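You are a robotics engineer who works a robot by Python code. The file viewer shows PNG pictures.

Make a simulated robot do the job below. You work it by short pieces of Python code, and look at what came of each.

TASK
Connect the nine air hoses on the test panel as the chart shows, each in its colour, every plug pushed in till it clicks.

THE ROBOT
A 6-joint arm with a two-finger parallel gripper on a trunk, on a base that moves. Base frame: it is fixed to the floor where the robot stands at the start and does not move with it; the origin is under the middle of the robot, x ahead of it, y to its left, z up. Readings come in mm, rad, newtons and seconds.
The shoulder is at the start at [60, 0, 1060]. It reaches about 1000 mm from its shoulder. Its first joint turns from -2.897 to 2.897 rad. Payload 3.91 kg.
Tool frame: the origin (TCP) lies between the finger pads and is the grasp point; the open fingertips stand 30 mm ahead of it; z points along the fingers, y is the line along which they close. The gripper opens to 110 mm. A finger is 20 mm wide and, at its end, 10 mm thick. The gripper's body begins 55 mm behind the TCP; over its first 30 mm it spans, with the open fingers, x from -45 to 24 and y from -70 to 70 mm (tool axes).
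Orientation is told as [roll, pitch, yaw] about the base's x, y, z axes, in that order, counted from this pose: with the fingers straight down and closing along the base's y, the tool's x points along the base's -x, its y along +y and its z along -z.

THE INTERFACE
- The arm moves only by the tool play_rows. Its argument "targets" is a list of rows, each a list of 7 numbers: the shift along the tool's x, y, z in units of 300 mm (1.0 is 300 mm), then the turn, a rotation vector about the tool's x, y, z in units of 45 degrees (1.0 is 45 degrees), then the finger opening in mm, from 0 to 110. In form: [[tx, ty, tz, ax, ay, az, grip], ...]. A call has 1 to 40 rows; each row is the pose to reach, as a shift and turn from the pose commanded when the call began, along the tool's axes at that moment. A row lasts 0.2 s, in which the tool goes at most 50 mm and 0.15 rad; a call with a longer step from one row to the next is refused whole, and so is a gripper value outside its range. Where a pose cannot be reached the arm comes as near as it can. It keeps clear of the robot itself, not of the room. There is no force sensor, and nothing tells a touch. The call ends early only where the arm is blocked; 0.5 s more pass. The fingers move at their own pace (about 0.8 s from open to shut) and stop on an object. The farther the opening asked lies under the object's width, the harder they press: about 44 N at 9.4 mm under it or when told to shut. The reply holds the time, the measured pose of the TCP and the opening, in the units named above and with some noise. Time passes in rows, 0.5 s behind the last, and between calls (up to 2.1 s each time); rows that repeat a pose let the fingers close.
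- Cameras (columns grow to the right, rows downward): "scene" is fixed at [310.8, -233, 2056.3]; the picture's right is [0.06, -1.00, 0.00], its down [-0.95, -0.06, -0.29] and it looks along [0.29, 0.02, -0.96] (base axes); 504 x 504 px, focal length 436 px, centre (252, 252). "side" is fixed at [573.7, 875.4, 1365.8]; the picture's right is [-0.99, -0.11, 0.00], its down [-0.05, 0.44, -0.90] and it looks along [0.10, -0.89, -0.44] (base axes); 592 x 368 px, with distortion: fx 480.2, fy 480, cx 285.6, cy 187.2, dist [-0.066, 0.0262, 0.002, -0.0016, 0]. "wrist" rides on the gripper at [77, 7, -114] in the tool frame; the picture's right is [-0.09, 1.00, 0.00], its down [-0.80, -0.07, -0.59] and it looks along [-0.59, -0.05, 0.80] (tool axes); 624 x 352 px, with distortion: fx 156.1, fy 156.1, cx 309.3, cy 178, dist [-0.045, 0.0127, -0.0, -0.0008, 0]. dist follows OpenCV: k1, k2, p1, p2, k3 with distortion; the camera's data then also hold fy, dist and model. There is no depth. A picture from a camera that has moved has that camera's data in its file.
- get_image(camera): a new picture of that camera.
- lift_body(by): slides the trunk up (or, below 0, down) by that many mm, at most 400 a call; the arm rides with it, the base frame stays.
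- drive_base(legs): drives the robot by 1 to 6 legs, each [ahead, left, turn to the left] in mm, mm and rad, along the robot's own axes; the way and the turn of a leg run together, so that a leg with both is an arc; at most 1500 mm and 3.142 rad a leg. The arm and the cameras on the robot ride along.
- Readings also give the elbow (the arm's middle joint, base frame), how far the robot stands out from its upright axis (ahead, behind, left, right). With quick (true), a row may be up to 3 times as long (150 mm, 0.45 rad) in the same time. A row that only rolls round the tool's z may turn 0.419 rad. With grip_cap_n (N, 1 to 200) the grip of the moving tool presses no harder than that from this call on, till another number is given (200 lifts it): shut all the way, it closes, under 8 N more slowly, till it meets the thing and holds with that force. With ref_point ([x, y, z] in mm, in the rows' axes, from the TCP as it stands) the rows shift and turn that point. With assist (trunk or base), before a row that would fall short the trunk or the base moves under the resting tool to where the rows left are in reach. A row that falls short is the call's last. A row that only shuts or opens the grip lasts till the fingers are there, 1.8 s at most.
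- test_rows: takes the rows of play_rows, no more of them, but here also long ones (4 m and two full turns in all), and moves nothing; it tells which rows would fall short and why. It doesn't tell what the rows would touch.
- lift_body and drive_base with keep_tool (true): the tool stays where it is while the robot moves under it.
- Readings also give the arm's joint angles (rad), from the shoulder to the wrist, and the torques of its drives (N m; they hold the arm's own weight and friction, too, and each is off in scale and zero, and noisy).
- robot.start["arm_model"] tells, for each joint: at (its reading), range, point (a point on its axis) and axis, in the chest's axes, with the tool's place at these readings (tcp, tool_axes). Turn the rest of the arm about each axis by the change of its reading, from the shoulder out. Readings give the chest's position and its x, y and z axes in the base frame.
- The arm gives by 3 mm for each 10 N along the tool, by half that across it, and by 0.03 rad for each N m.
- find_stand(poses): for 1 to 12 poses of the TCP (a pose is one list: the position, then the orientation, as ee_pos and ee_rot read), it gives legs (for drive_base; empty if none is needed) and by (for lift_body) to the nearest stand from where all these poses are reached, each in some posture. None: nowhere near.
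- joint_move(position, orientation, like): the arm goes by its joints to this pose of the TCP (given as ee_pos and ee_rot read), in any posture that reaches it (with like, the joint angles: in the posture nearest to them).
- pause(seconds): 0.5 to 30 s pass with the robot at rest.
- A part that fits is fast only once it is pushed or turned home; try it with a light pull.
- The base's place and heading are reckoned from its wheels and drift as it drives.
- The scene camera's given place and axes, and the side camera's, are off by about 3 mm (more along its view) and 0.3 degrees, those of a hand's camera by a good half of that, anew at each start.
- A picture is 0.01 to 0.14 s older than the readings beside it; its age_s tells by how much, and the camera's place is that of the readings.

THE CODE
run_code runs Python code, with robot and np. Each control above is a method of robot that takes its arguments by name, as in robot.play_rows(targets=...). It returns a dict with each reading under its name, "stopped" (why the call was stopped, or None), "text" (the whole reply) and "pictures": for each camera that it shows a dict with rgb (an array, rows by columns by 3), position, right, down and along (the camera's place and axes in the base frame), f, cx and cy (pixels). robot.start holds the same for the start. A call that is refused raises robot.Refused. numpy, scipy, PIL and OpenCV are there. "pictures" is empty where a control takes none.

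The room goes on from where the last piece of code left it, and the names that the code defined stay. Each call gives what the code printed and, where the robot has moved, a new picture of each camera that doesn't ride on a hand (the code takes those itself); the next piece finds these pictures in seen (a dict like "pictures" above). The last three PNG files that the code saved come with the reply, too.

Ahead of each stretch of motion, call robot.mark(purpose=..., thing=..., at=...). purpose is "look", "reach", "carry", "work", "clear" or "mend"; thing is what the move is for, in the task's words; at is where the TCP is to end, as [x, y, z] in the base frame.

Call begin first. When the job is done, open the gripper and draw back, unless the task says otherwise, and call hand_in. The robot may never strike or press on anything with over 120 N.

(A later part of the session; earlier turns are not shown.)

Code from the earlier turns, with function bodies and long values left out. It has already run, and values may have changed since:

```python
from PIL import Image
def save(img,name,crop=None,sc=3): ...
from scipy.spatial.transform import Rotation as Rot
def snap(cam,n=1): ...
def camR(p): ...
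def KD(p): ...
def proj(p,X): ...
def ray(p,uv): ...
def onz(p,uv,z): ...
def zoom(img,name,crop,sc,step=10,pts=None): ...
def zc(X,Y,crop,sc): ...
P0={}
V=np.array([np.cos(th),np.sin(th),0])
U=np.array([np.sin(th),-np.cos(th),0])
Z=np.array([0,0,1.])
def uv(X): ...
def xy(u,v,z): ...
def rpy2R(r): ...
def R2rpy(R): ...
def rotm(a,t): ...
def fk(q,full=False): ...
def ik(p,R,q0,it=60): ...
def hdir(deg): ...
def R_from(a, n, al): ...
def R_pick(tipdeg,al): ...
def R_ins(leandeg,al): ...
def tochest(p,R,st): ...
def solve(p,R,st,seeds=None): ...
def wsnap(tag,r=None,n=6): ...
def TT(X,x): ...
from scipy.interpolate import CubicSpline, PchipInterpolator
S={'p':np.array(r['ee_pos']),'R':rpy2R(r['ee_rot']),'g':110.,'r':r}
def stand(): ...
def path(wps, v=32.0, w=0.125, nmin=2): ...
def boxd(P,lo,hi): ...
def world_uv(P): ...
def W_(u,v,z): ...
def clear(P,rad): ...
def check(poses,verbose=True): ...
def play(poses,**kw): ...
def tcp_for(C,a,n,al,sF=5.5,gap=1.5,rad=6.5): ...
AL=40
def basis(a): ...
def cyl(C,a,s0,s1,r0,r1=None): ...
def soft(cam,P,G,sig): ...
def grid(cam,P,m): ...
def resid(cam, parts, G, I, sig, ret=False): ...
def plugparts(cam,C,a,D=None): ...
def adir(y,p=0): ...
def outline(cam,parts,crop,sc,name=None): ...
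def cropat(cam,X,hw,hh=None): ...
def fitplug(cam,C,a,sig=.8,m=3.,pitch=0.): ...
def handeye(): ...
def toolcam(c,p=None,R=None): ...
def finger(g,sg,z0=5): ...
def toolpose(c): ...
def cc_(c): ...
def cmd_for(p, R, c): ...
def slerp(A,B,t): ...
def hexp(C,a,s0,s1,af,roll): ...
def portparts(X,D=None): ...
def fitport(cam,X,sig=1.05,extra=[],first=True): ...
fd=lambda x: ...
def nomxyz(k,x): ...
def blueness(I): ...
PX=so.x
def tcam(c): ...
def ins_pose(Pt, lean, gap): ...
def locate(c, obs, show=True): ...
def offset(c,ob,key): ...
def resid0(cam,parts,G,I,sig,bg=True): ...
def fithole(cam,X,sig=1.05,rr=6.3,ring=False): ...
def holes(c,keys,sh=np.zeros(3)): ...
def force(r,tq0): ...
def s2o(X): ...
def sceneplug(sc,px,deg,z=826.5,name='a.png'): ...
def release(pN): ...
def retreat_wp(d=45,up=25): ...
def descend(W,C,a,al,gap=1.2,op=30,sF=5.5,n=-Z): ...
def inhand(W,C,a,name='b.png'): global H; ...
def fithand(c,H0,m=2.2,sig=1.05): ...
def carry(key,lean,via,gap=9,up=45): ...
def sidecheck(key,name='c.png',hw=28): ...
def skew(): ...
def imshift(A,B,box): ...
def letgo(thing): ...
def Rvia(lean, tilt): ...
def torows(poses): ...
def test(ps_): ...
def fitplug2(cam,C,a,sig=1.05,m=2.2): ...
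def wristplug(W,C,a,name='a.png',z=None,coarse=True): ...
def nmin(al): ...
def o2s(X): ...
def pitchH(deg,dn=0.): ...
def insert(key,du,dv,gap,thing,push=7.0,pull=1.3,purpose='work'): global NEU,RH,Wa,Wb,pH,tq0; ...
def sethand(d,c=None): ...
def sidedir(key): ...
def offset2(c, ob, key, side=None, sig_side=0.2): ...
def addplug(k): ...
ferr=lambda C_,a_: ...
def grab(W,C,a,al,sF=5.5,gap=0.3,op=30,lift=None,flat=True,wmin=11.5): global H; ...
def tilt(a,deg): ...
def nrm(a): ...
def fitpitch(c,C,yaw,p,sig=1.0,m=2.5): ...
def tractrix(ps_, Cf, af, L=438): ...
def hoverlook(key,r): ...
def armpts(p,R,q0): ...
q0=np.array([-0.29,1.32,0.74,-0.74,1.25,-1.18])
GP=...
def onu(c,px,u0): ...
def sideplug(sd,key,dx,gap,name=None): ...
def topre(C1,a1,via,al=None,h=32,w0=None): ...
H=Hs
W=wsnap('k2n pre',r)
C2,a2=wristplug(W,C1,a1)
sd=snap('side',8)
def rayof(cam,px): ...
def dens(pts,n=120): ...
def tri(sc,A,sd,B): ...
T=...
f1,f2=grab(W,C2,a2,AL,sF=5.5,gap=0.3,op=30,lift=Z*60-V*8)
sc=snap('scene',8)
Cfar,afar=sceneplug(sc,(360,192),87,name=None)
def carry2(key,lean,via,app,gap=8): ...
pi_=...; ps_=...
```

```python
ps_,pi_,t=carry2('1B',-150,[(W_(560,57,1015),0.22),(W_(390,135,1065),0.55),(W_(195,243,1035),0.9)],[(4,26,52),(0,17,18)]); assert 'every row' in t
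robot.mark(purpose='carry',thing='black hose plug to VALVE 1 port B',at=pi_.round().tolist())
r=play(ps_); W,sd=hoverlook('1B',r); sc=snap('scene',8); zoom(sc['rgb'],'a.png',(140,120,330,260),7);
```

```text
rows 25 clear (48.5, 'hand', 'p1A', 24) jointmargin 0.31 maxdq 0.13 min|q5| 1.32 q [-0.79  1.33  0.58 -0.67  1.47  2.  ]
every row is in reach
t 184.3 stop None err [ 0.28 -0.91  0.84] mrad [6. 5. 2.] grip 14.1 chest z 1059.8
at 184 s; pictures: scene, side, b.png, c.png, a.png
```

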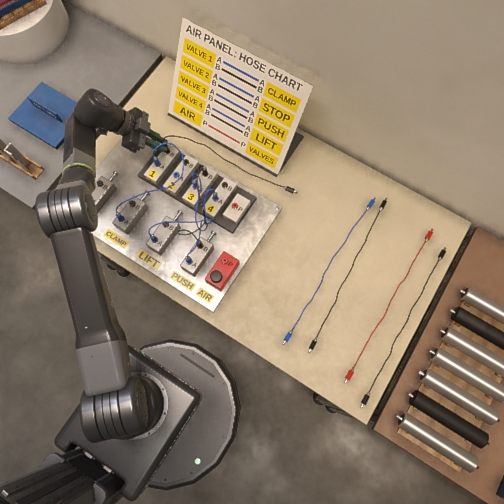

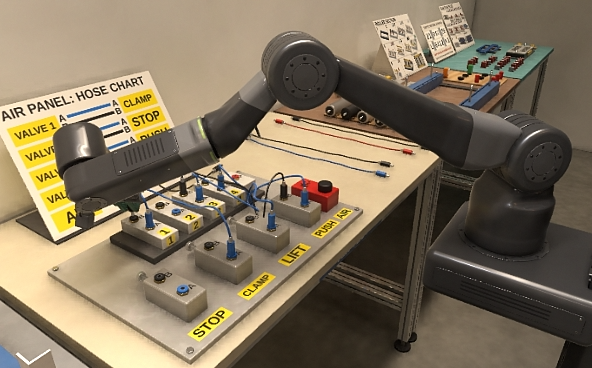

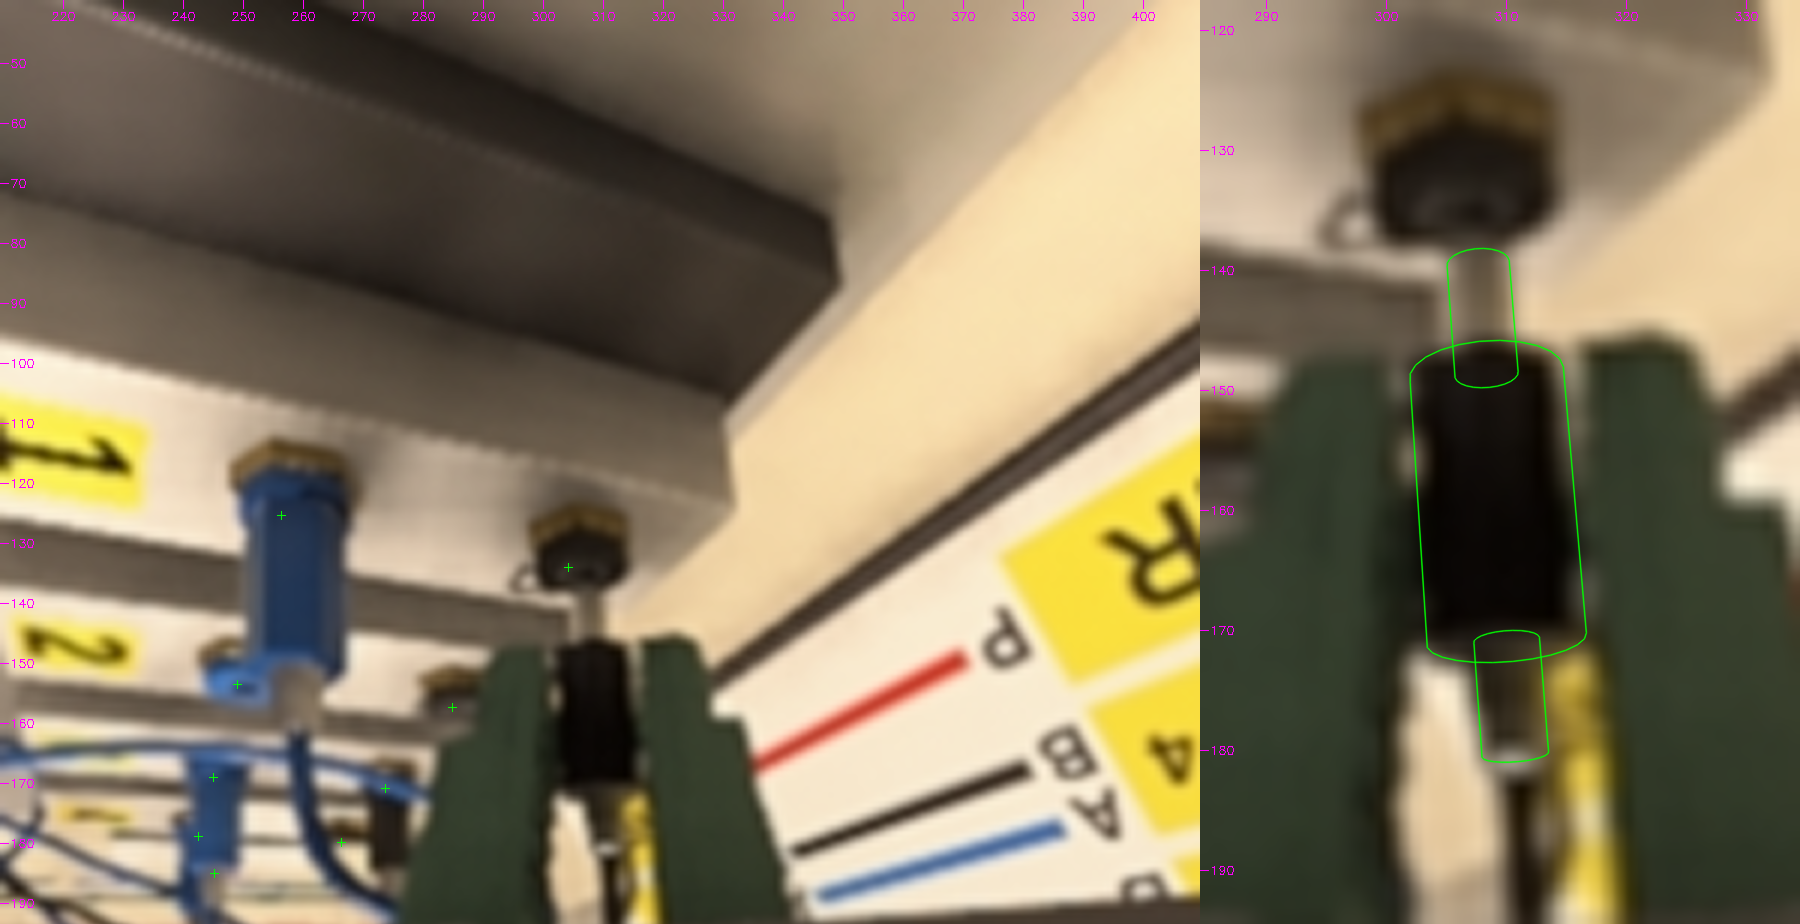

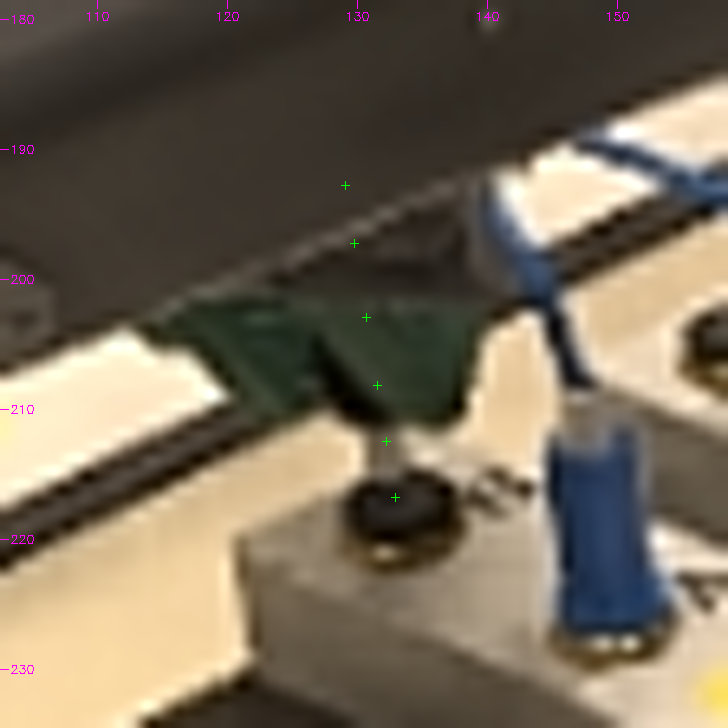

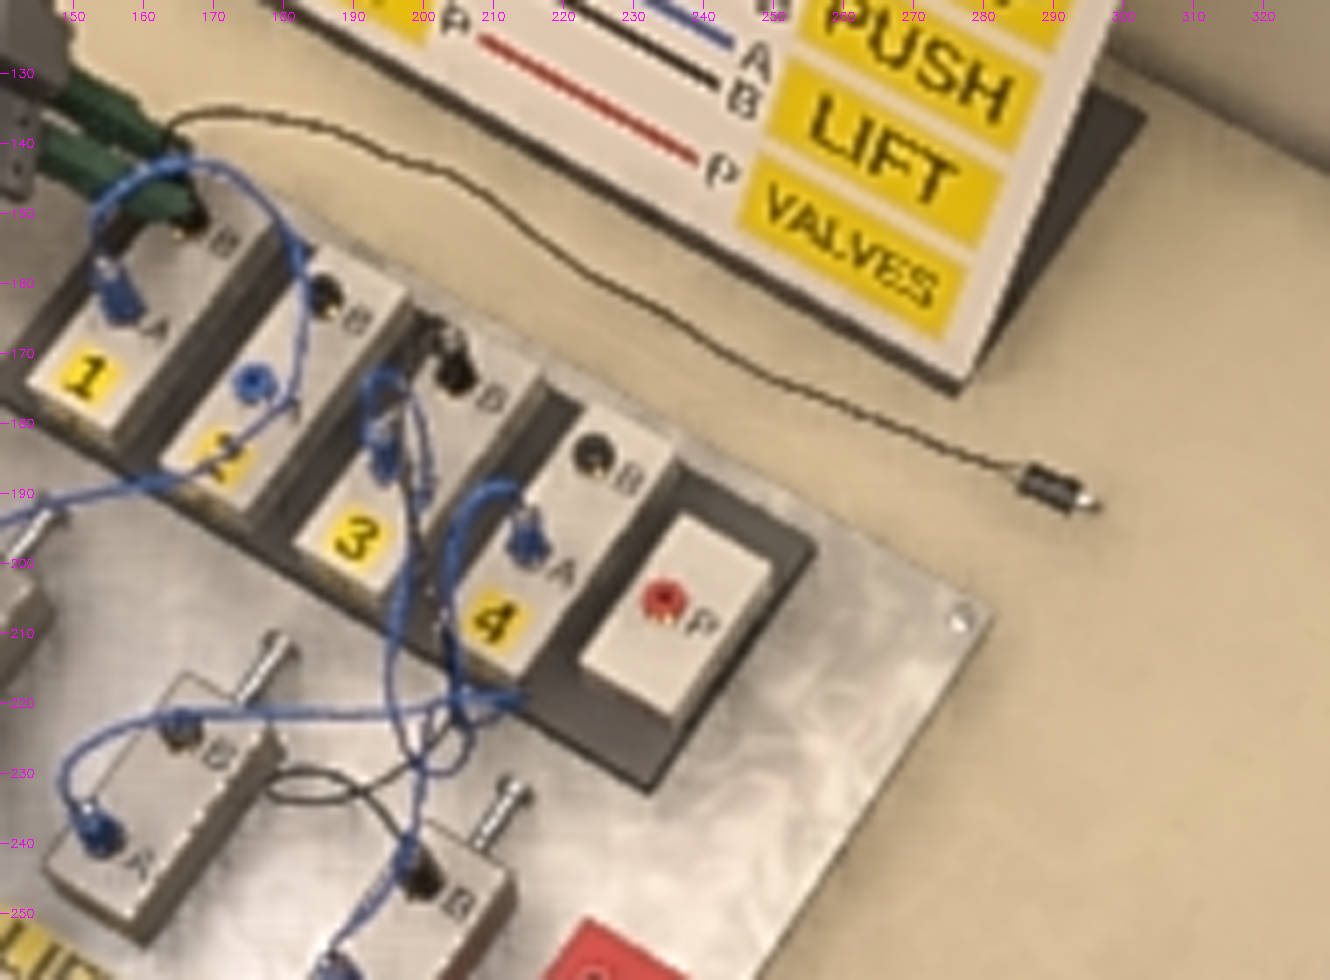

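```python
ob={'1B':((306.8,135.2),.3),'2A':((250.0,154.2),.6),'1A':((258.6,126.0),.8)}
d=offset2(W,ob,'1B'); d=offset2(W,ob,'1B',side=0.5,sig_side=.3)
sd=snap('side',16); X=P0['1B']
Image.fromarray(np.hstack([zoom(sd['rgb'],None,cropat(sd,X+Z*22,11,20),22),sideplug(sd,'1B',0.,6),sideplug(sd,'1B',.5,6)])).save('a.png')
```

```text
x [ 2.01  0.29  1.71 -0.3   2.01 -1.08  0.  ] res [-0.9 -0.3  1.1  0.3  0.   0.5] 0.0
port - tip: u -0.16 v -1.10 z -4.95  side px 0.25
x [ 1.95 -0.    1.56 -0.28  2.   -0.97 -0.2 ] res [-1.1 -0.2  1.1  0.2  0.1  0.6] -0.3
port - tip: u 0.29 v -0.95 z -5.19  side px 0.40
at 184 s; pictures: a.png
```

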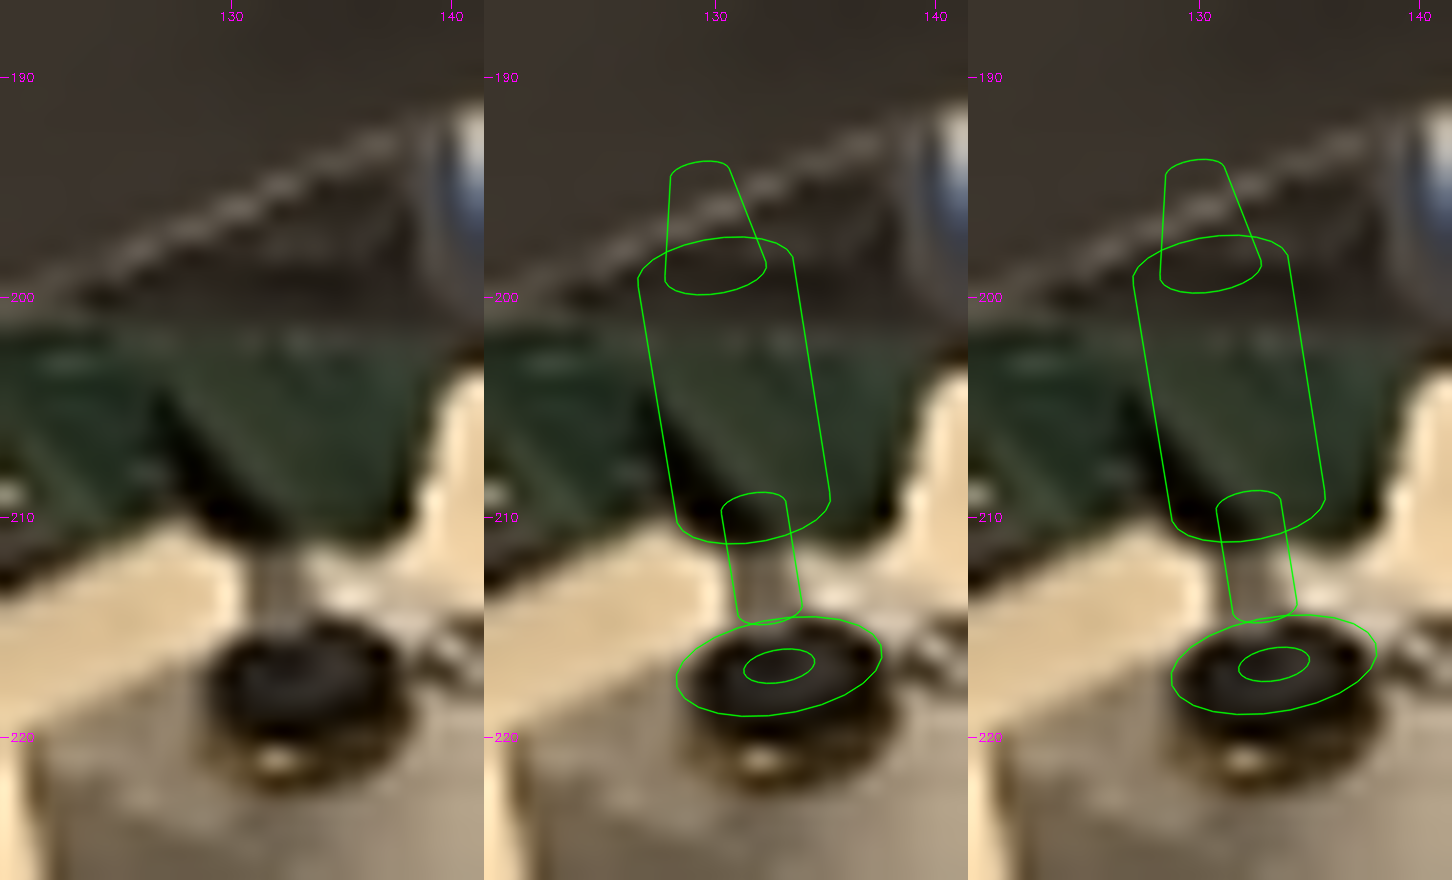

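```python
ok=insert('1B',0.2,-0.95,5.5,'black hose plug in VALVE 1 port B',push=7.5,pull=1.8); print(ok)
```

```text
t 185.4 stop None err [ 0.01 -0.7   1.34] mrad [-1.  2.  4.] grip 14.1 chest z 1059.8
entering 4.2 N give 0.5
t 186.2 stop None err [ 1.31 -0.9   7.14] mrad [-11.  -1.   3.] grip 14.1 chest z 1060.1
push 22.3 N give 6.3 [-1.45, -27.44, -0.09, -4.63, 1.92, -0.64, 0.05]
t 186.8 stop None err [ 1.41 -1.2  -1.  ] mrad [-4.  4.  2.] grip 14.1 chest z 1060.0
pull 1.2 N give -1.8 [-0.76, -42.88, -0.05, -9.57, -0.69, 0.25, -0.07] port shift px (0.25, 0.12, 0.99)
True
at 187 s; pictures: scene, side, a.png, c.png
```

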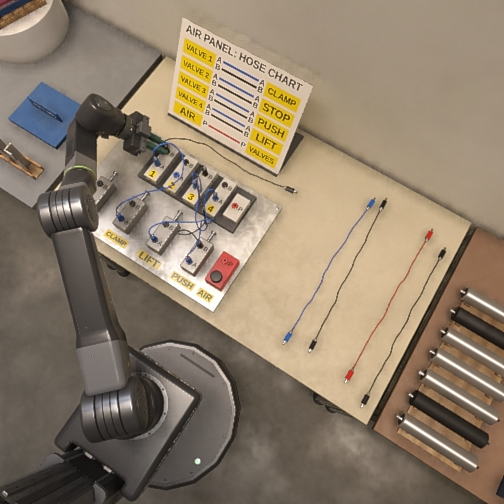

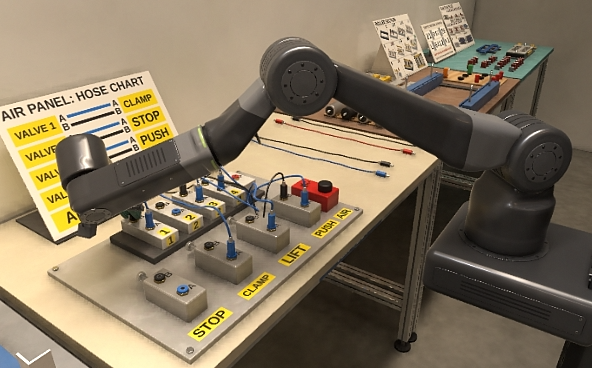

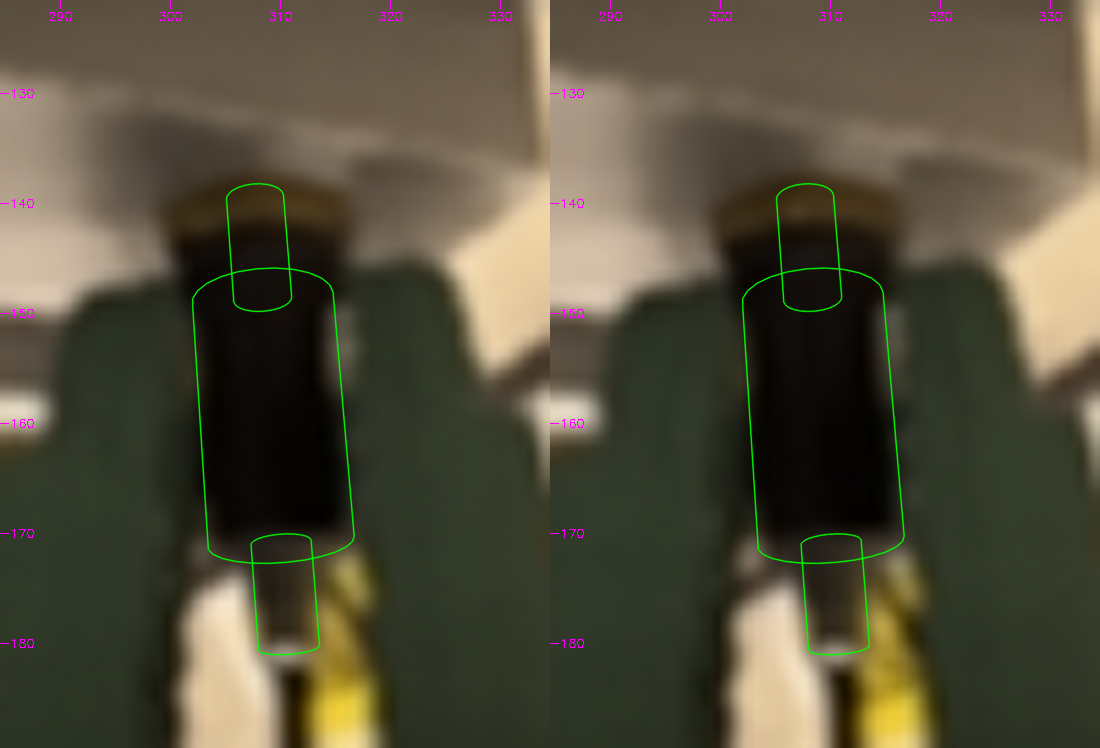

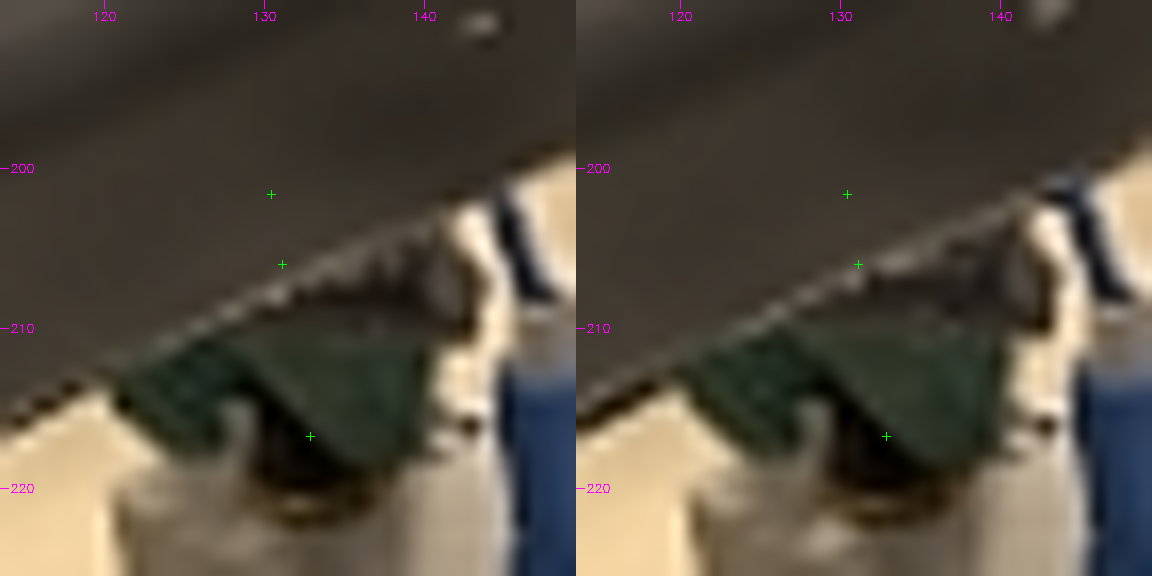

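```python
addplug('1B')
sc=snap('scene',8); C1,a1=sceneplug(sc,(289.5,189.5),12,name='b.png'); print(world_uv(C1)); d0=np.degrees(np.arctan2(a1@V,a1@U))
for al in(45,50,55,60):
  for dy in(0,6,12):
    a=hdir(d0+dy); pg,Rg=tcp_for(C1,a,-Z,al,gap=0.3,sF=4); q,A=armpts(pg,Rg,q0)
    print(al,dy,'hand %.1f %s'%clear(GP@Rg.T+pg,0),'arm %.1f %s'%clear(A,55))
Hs=H
for al in(50,55):
  a_=np.array([np.sin(np.radians(al)),0,np.cos(np.radians(al))]); pg_,Rg_=tcp_for(C1,a1,-Z,al,sF=4,gap=.3); H={'a':a_,'C':Rg_.T@(C1-pg_)}
  for lean in(0,15,30,-160,-180):
    p,R=ins_pose(nomxyz('CB',PX),lean,-11); q,A=armpts(p,R,np.array([-0.6,0.8,1.4,0.8,0.8,-1.4]) if lean>-60 else np.array([-0.6,1.2,1.,-1.,1.2,2.4]))
    print(al,lean,'hand %.1f %s'%clear(GP@R.T+p,0),'arm %.1f %s'%clear(A,55),q.round(2))
H=Hs
```

```text
scene plug uv [476.89 362.88 826.5 ] dir 6.2 e 12.2
[[474.67 366.35 824.5 ]]
45 0 hand 0.0 chart arm 2.5 p3B
45 6 hand 0.0 chart arm -2.1 p3B
45 12 hand 0.0 chart arm -8.9 p3B
50 0 hand 0.0 chart arm 21.2 p3B
50 6 hand 0.0 chart arm 15.0 p3B
50 12 hand 1.9 chart arm 9.3 p3B
55 0 hand 0.0 chart arm 37.8 chart
55 6 hand 0.0 chart arm 33.7 p3B
55 12 hand 3.4 chart arm 28.8 p3B
60 0 hand 0.0 chart arm 40.4 chart
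60 6 hand 0.0 chart arm 47.6 chart
60 12 hand 4.6 chart arm 49.1 p3B
50 0 hand 20.0 pLA arm 29.2 pLA [-0.4   0.88  1.49  1.25  0.84 -2.09]
50 15 hand 12.4 pLA arm 51.8 pLA [-0.39  0.93  1.36  1.07  1.05 -2.1 ]
50 30 hand 26.0 valves arm 44.0 p3A [-0.41  1.    1.21  0.93  1.25 -2.14]
50 -160 hand 33.7 cyl0 arm 59.9 cyl0 [-1.01  1.15  1.13 -0.65  1.51  2.5 ]
50 -180 hand 40.9 cyl0 arm 59.9 cyl0 [-0.95  1.24  0.89 -0.47  1.76  2.62]
55 0 hand 10.3 pLA arm 20.0 pLA [-0.36  0.91  1.49  1.35  0.9  -2.21]
55 15 hand 8.2 pLA arm 41.2 pPB [-0.36  0.96  1.35  1.15  1.1  -2.18]
55 30 hand 10.1 valves arm 32.7 p3A [-0.38  1.03  1.19  1.    1.31 -2.19]
55 -160 hand 23.5 cyl0 arm 48.2 cyl0 [-1.02  1.19  1.11 -0.69  1.58  2.52]
55 -180 hand 31.4 cyl0 arm 48.5 cyl0 [-0.96  1.28  0.85 -0.5   1.84  2.62]
at 187 s; pictures: b.png
```

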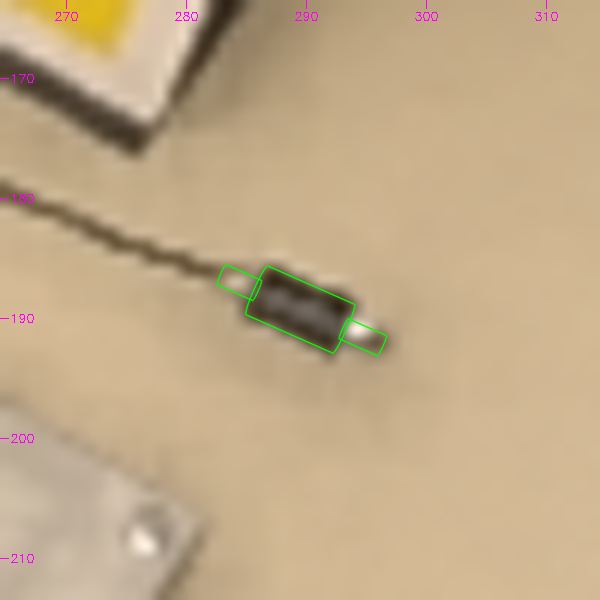

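```python
AL2=53; aH=hdir(d0+8); lat=np.cross(Z,aH); Cc=C1-lat*15
pg,Rg=tcp_for(Cc,aH,-Z,AL2,gap=0.3,sF=4); q,A=armpts(pg,Rg,q0); print('hand %.1f %s'%clear(GP@Rg.T+pg,0),'arm %.1f %s'%clear(A,55))
pre=pg+Z*36-aH*8
def plan_k2f():
    w0=retreat_wp(35,35)
    wp=[w0,(W_(150,215,1050),Rvia(-115,-22),40.),(W_(310,255,1060),Rvia(-45,8),50.),(pre+Z*55-aH*15,Rvia(d0+2,33),56.),(pre,Rg,56.)]
    ps_=path(wp); check(ps_); return ps_,test(ps_)
ps_,ok=plan_k2f()
print(np.degrees(Rot.from_matrix(Rvia(-150,-40).T@S['R']).magnitude()))
```

```text
hand 10.4 chart arm 19.6 p3B
rows 30 clear (30.4, 'hand', 'chart', 29) jointmargin 0.37 maxdq 0.17 min|q5| 1.11 q [-0.24  1.29  0.78 -0.71  1.18 -1.26]
every row is in reach
0.8408081713492324
at 187 s; pictures: scene, side
```

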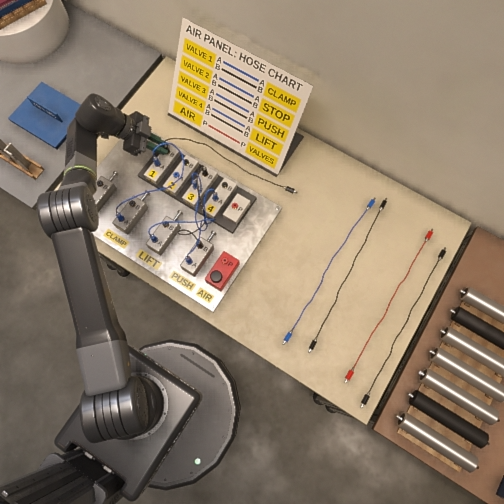

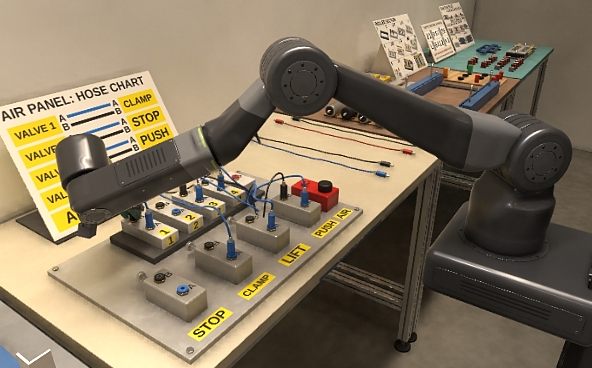

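```python
letgo('black hose plug in VALVE 1 port B')
w0=retreat_wp(55,18); print(world_uv(w0[0]))
wp=[w0,(W_(95,218,1045),Rvia(-128,-28),36.),(W_(290,250,1065),Rvia(-50,6),48.),(pre+Z*55-aH*15,Rvia(d0+2,33),56.),(pre,Rg,56.)]
ps_=path(wp); check(ps_); assert test(ps_)
robot.mark(purpose='reach',thing='second plug of the black hose from VALVE 1 B',at=pg.round().tolist())
r=play(ps_); W=wsnap('k2f pre',r); C2,a2=wristplug(W,C1,a1)
sd=snap('side',8); zoom(sd['rgb'],'c.png',(100,110,320,260),6); zoom(W['rgb'],'b.png',(160,80,460,260),5,step=20);
```

```text
t 187.6 stop None err [-0.19 -0.4  -0.5 ] mrad [-4.  4.  5.] grip 32.0 chest z 1060.2
[[ 53.2  222.13 969.52]]
rows 30 clear (30.4, 'hand', 'chart', 29) jointmargin 0.37 maxdq 0.17 min|q5| 1.18 q [-0.24  1.29  0.78 -0.71  1.18 -1.26]
every row is in reach
t 194.2 stop None err [ 0.22 -0.03 -0.88] mrad [-1.  1. -1.] grip 55.5 chest z 1060.2
wrist plug [477.69 366.66 824.4 ] moved [-1.18 -2.8   0.  ] dir 8.2 (was 6.4) e 12.6
cam-cmd [-0.91 -3.84 -1.31] ee-cmd [ 0.22 -0.03 -0.88]
at 194 s; pictures: scene, side, a.png, c.png, b.png
```

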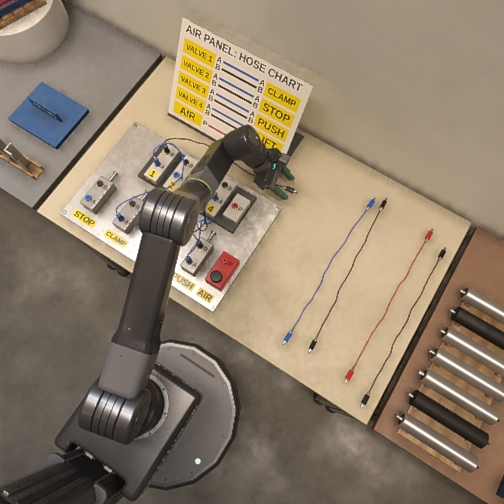

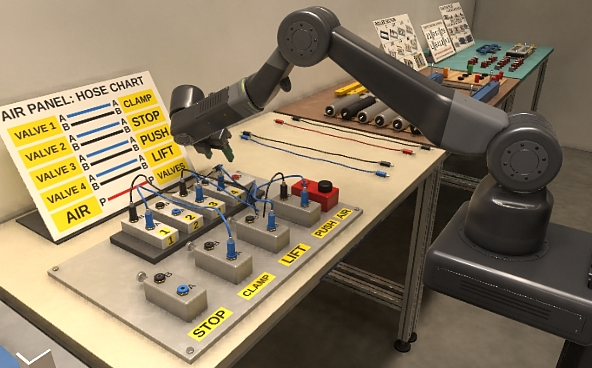

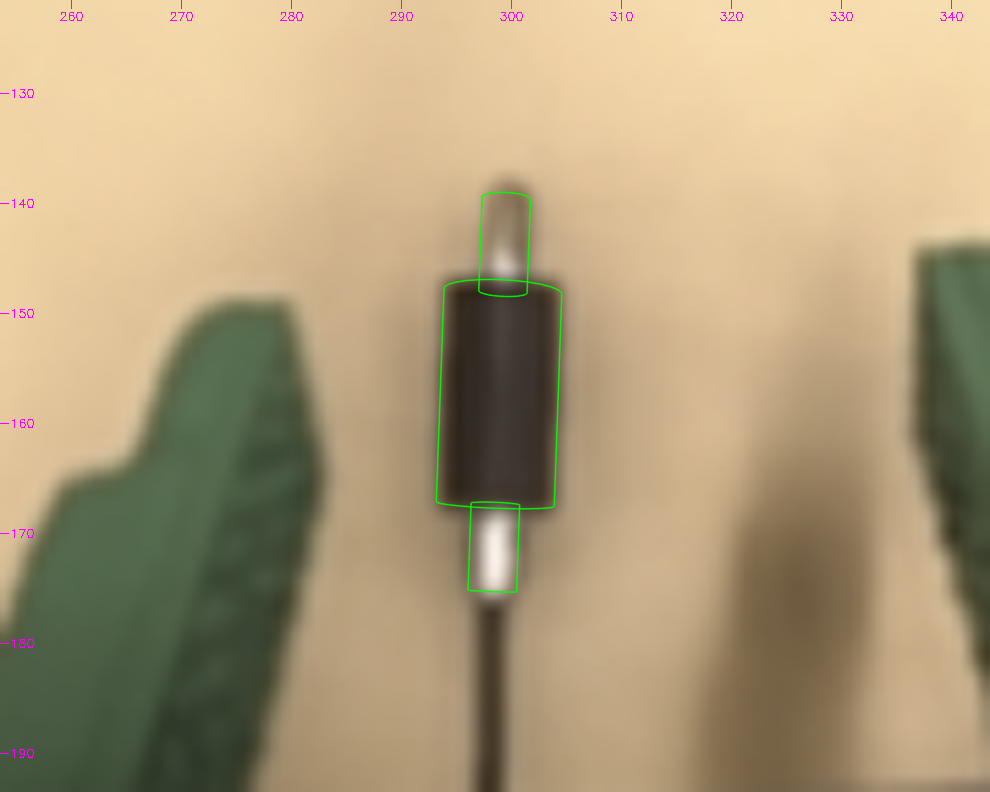

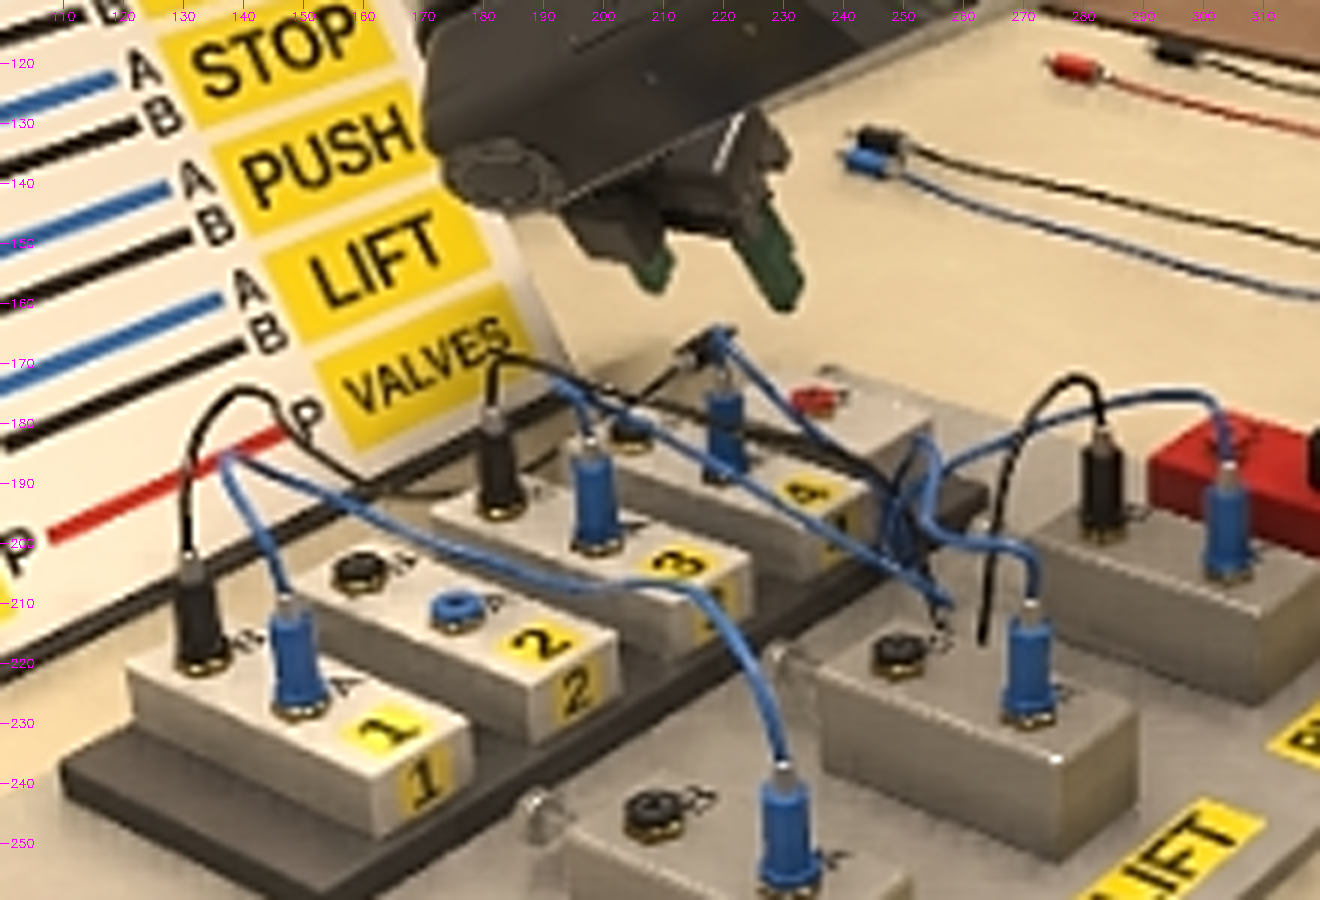

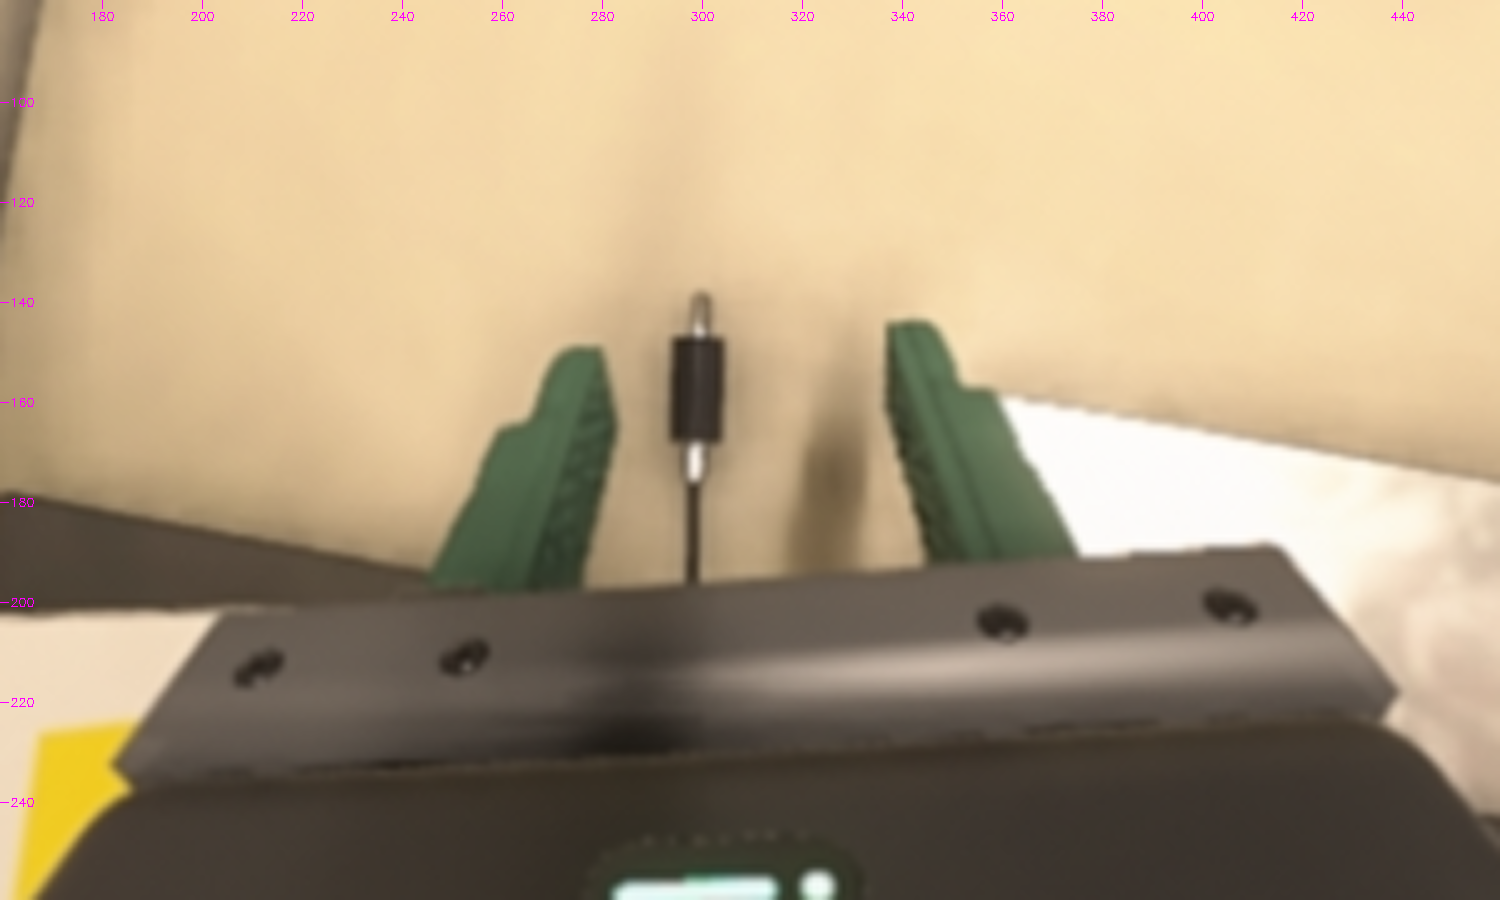

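```python
aH=hdir(15); lat=np.cross(Z,aH); Cc=C2-lat*15
f1,f2=grab(W,Cc,aH,AL2,sF=4.3,gap=0.5,op=56,lift=Z*75-V*10-U*8)
H0={k:v.copy() for k,v in H.items()}; sethand((f1+f2)/2); print(world_uv(S['p']))
```

```text
rows 3 clear (12.3, 'hand', 'chart', 2) jointmargin 0.72 maxdq 0.03 min|q5| 1.12 q [-0.23  1.34  0.78 -0.73  1.12 -1.24]
t 195.1 stop None err [-0.65 -1.91 -1.04] mrad [-2.  4. -5.] grip 55.5 chest z 1060.2
t 196.3 stop None err [-0.55 -1.41 -0.94] mrad [-1.  7.  1.] grip 13.9 chest z 1060.2
n raw 23.7 min 22.7 s 13.8 [0.14, -43.12, -0.08, -9.48, -1.23, 0.24, -0.02]
t 197.6 stop None err [-1.26 -0.15  0.16] mrad [-1.  7.  1.] grip 13.9 chest z 1060.2
tip fit closed (array([-0.06,  1.83]), np.float64(9.887718361316852)) lifted (array([-0.11,  1.88]), np.float64(8.164717150505462))
tip y -0.28 rear y 0.07 skew -0.5 deg {'a': array([ 0.8 , -0.01,  0.6 ]), 'C': array([-1.83, -0.12, 28.36])}
[[456.38 337.62 924.15]]
at 198 s; pictures: scene, side, a.png
```

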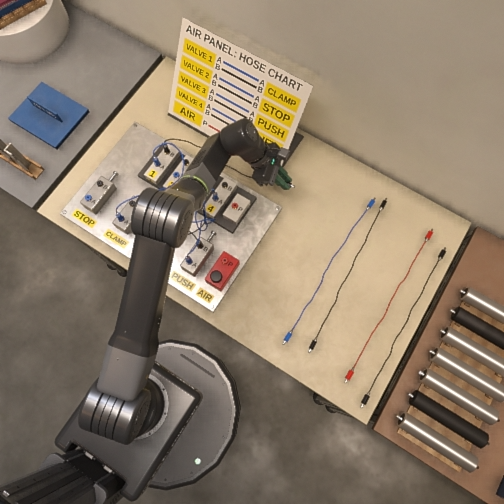

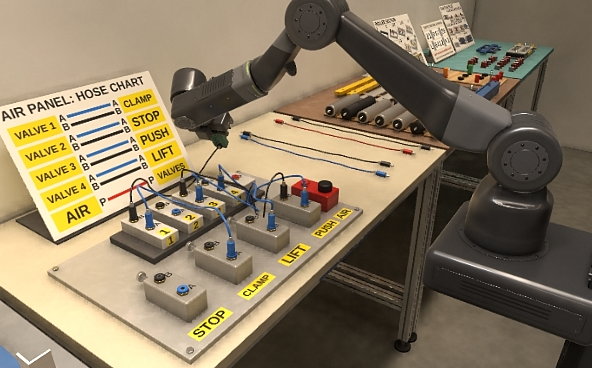

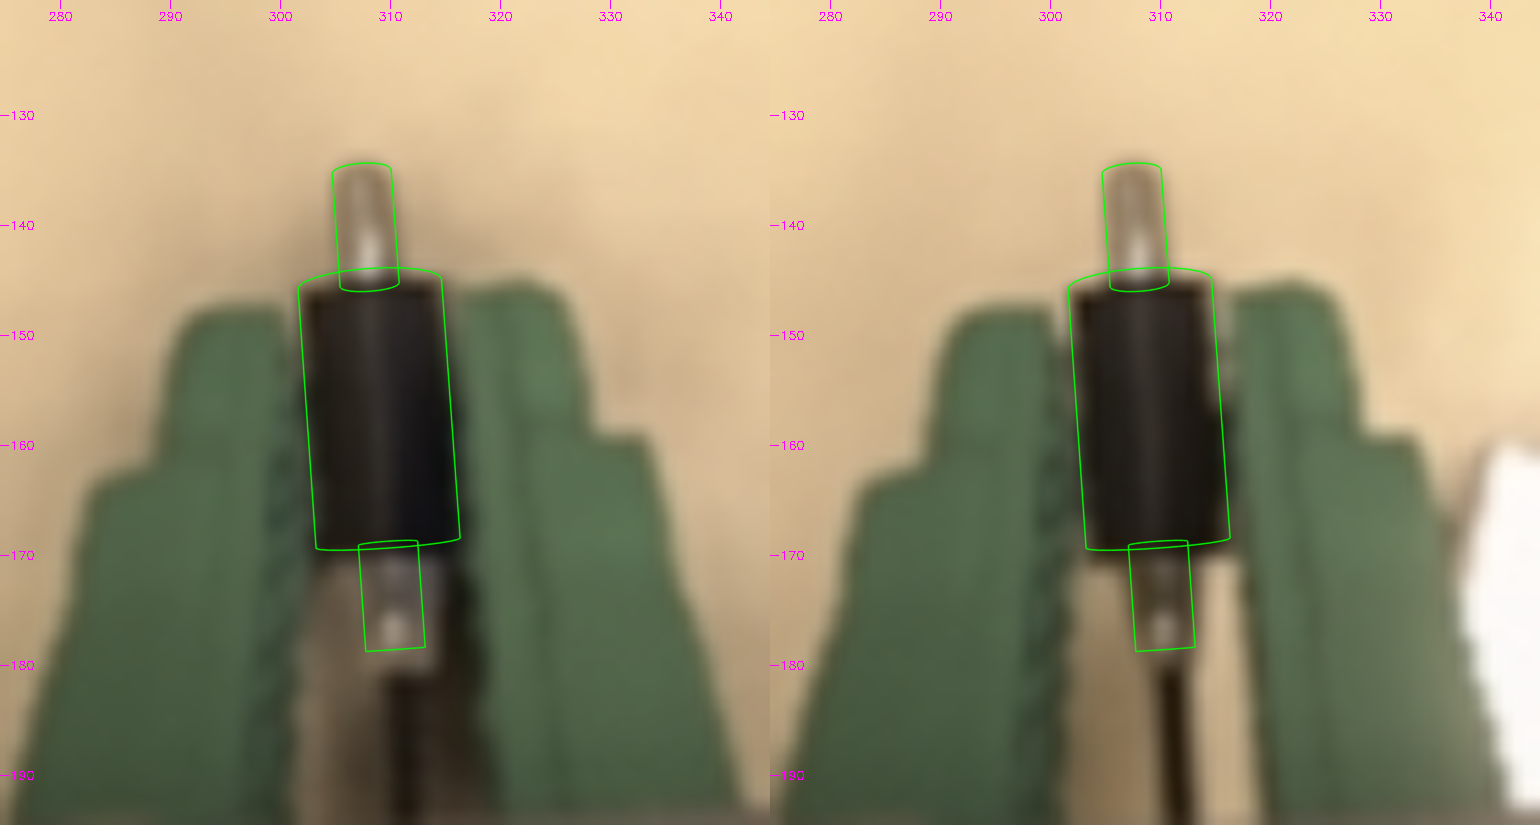

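```python
H['C']=H['C']-H['a']*0.7
ps_,pi_,t=carry2('CB',-160,[(W_(425,320,1080),Rvia(0,32)),(W_(320,265,1200),Rvia(-42,14)),(W_(150,160,1190),Rvia(-100,-18)),(W_(80,70,1050),Rvia(-148,-46))],[(-10,0,45)])
top=W_(101,252,940); ch_=[int(np.linalg.norm(p+R@(H['C']-H['a']*22)-top)) for p,R,g in ps_]; print(ch_, world_uv(pi_))
p,R=ins_pose(nomxyz('CB',PX),-160,-11); print(clear(GP@R.T+p,0))
```

```text
rows 34 clear (44.1, 'hand', 'cyl0', 33) jointmargin -0.16 maxdq 0.18 min|q5| 1.24 q [-1.02  1.14  1.12 -0.68  1.57  2.5 ]
would fall short: row 9, 10, 11, 12, 13 (row 9: joint 5 at its end (1 is at the shoulder); short by 6.0 mm and 0.017 rad; another posture of the arm reaches the last pose; with assist the robot looks for a place from which the rows are in reach)
[357, 352, 348, 345, 343, 341, 339, 337, 334, 331, 326, 317, 307, 296, 286, 278, 270, 265, 261, 258, 257, 255, 250, 242, 233, 223, 215, 208, 204, 199, 198, 198, 196, 196] [[ 94.23  48.37 923.57]]
(np.float64(27.908617174672838), 'cyl0')
at 198 s; pictures: scene, side
```

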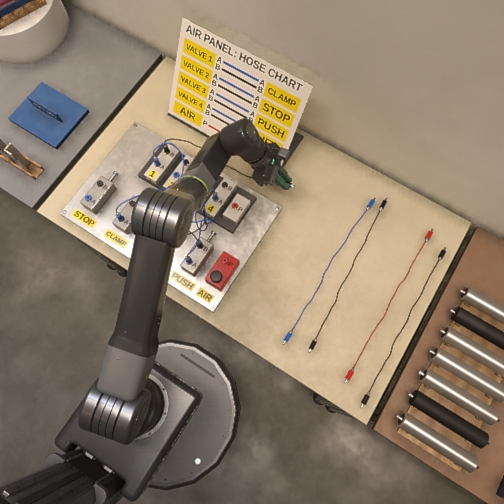

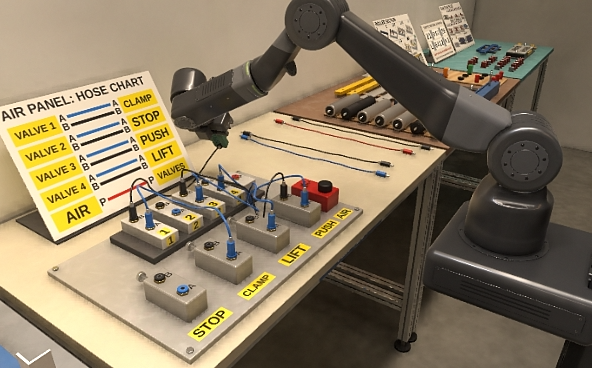

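```python
ps_,pi_,t=carry2('CB',-160,[(W_(430,318,1075),Rvia(4,18)),(W_(330,262,1190),Rvia(-35,-10)),(W_(155,160,1180),Rvia(-95,-28)),(W_(80,70,1050),Rvia(-148,-47))],[(-10,0,45)])
ch_=[int(np.linalg.norm(p+R@(H['C']-H['a']*22)-top)) for p,R,g in ps_]; print(ch_); w,mm,q=check(ps_)
assert 'every row' in t and max(ch_)<375 and mm>0.08
robot.mark(purpose='carry',thing='black hose plug to CLAMP port B',at=pi_.round().tolist())
r=play(ps_); W,sd=hoverlook('CB',r); sc=snap('scene',8); zoom(sc['rgb'],'a.png',(70,110,260,270),7);
```

```text
rows 34 clear (44.1, 'hand', 'cyl0', 33) jointmargin 0.31 maxdq 0.20 min|q5| 1.09 q [-1.02  1.14  1.12 -0.68  1.57  2.5 ]
every row is in reach
[356, 351, 347, 344, 341, 340, 338, 336, 334, 332, 328, 320, 310, 299, 288, 278, 269, 262, 257, 254, 252, 249, 243, 236, 228, 220, 214, 208, 204, 199, 198, 198, 196, 196]
rows 34 clear (44.1, 'hand', 'cyl0', 33) jointmargin 0.31 maxdq 0.20 min|q5| 1.09 q [-1.02  1.14  1.12 -0.68  1.57  2.5 ]
t 204.9 stop None err [-0.93 -1.75 -0.37] mrad [3. 2. 4.] grip 13.9 chest z 1059.3
at 205 s; pictures: scene, side, b.png, c.png, a.png
```

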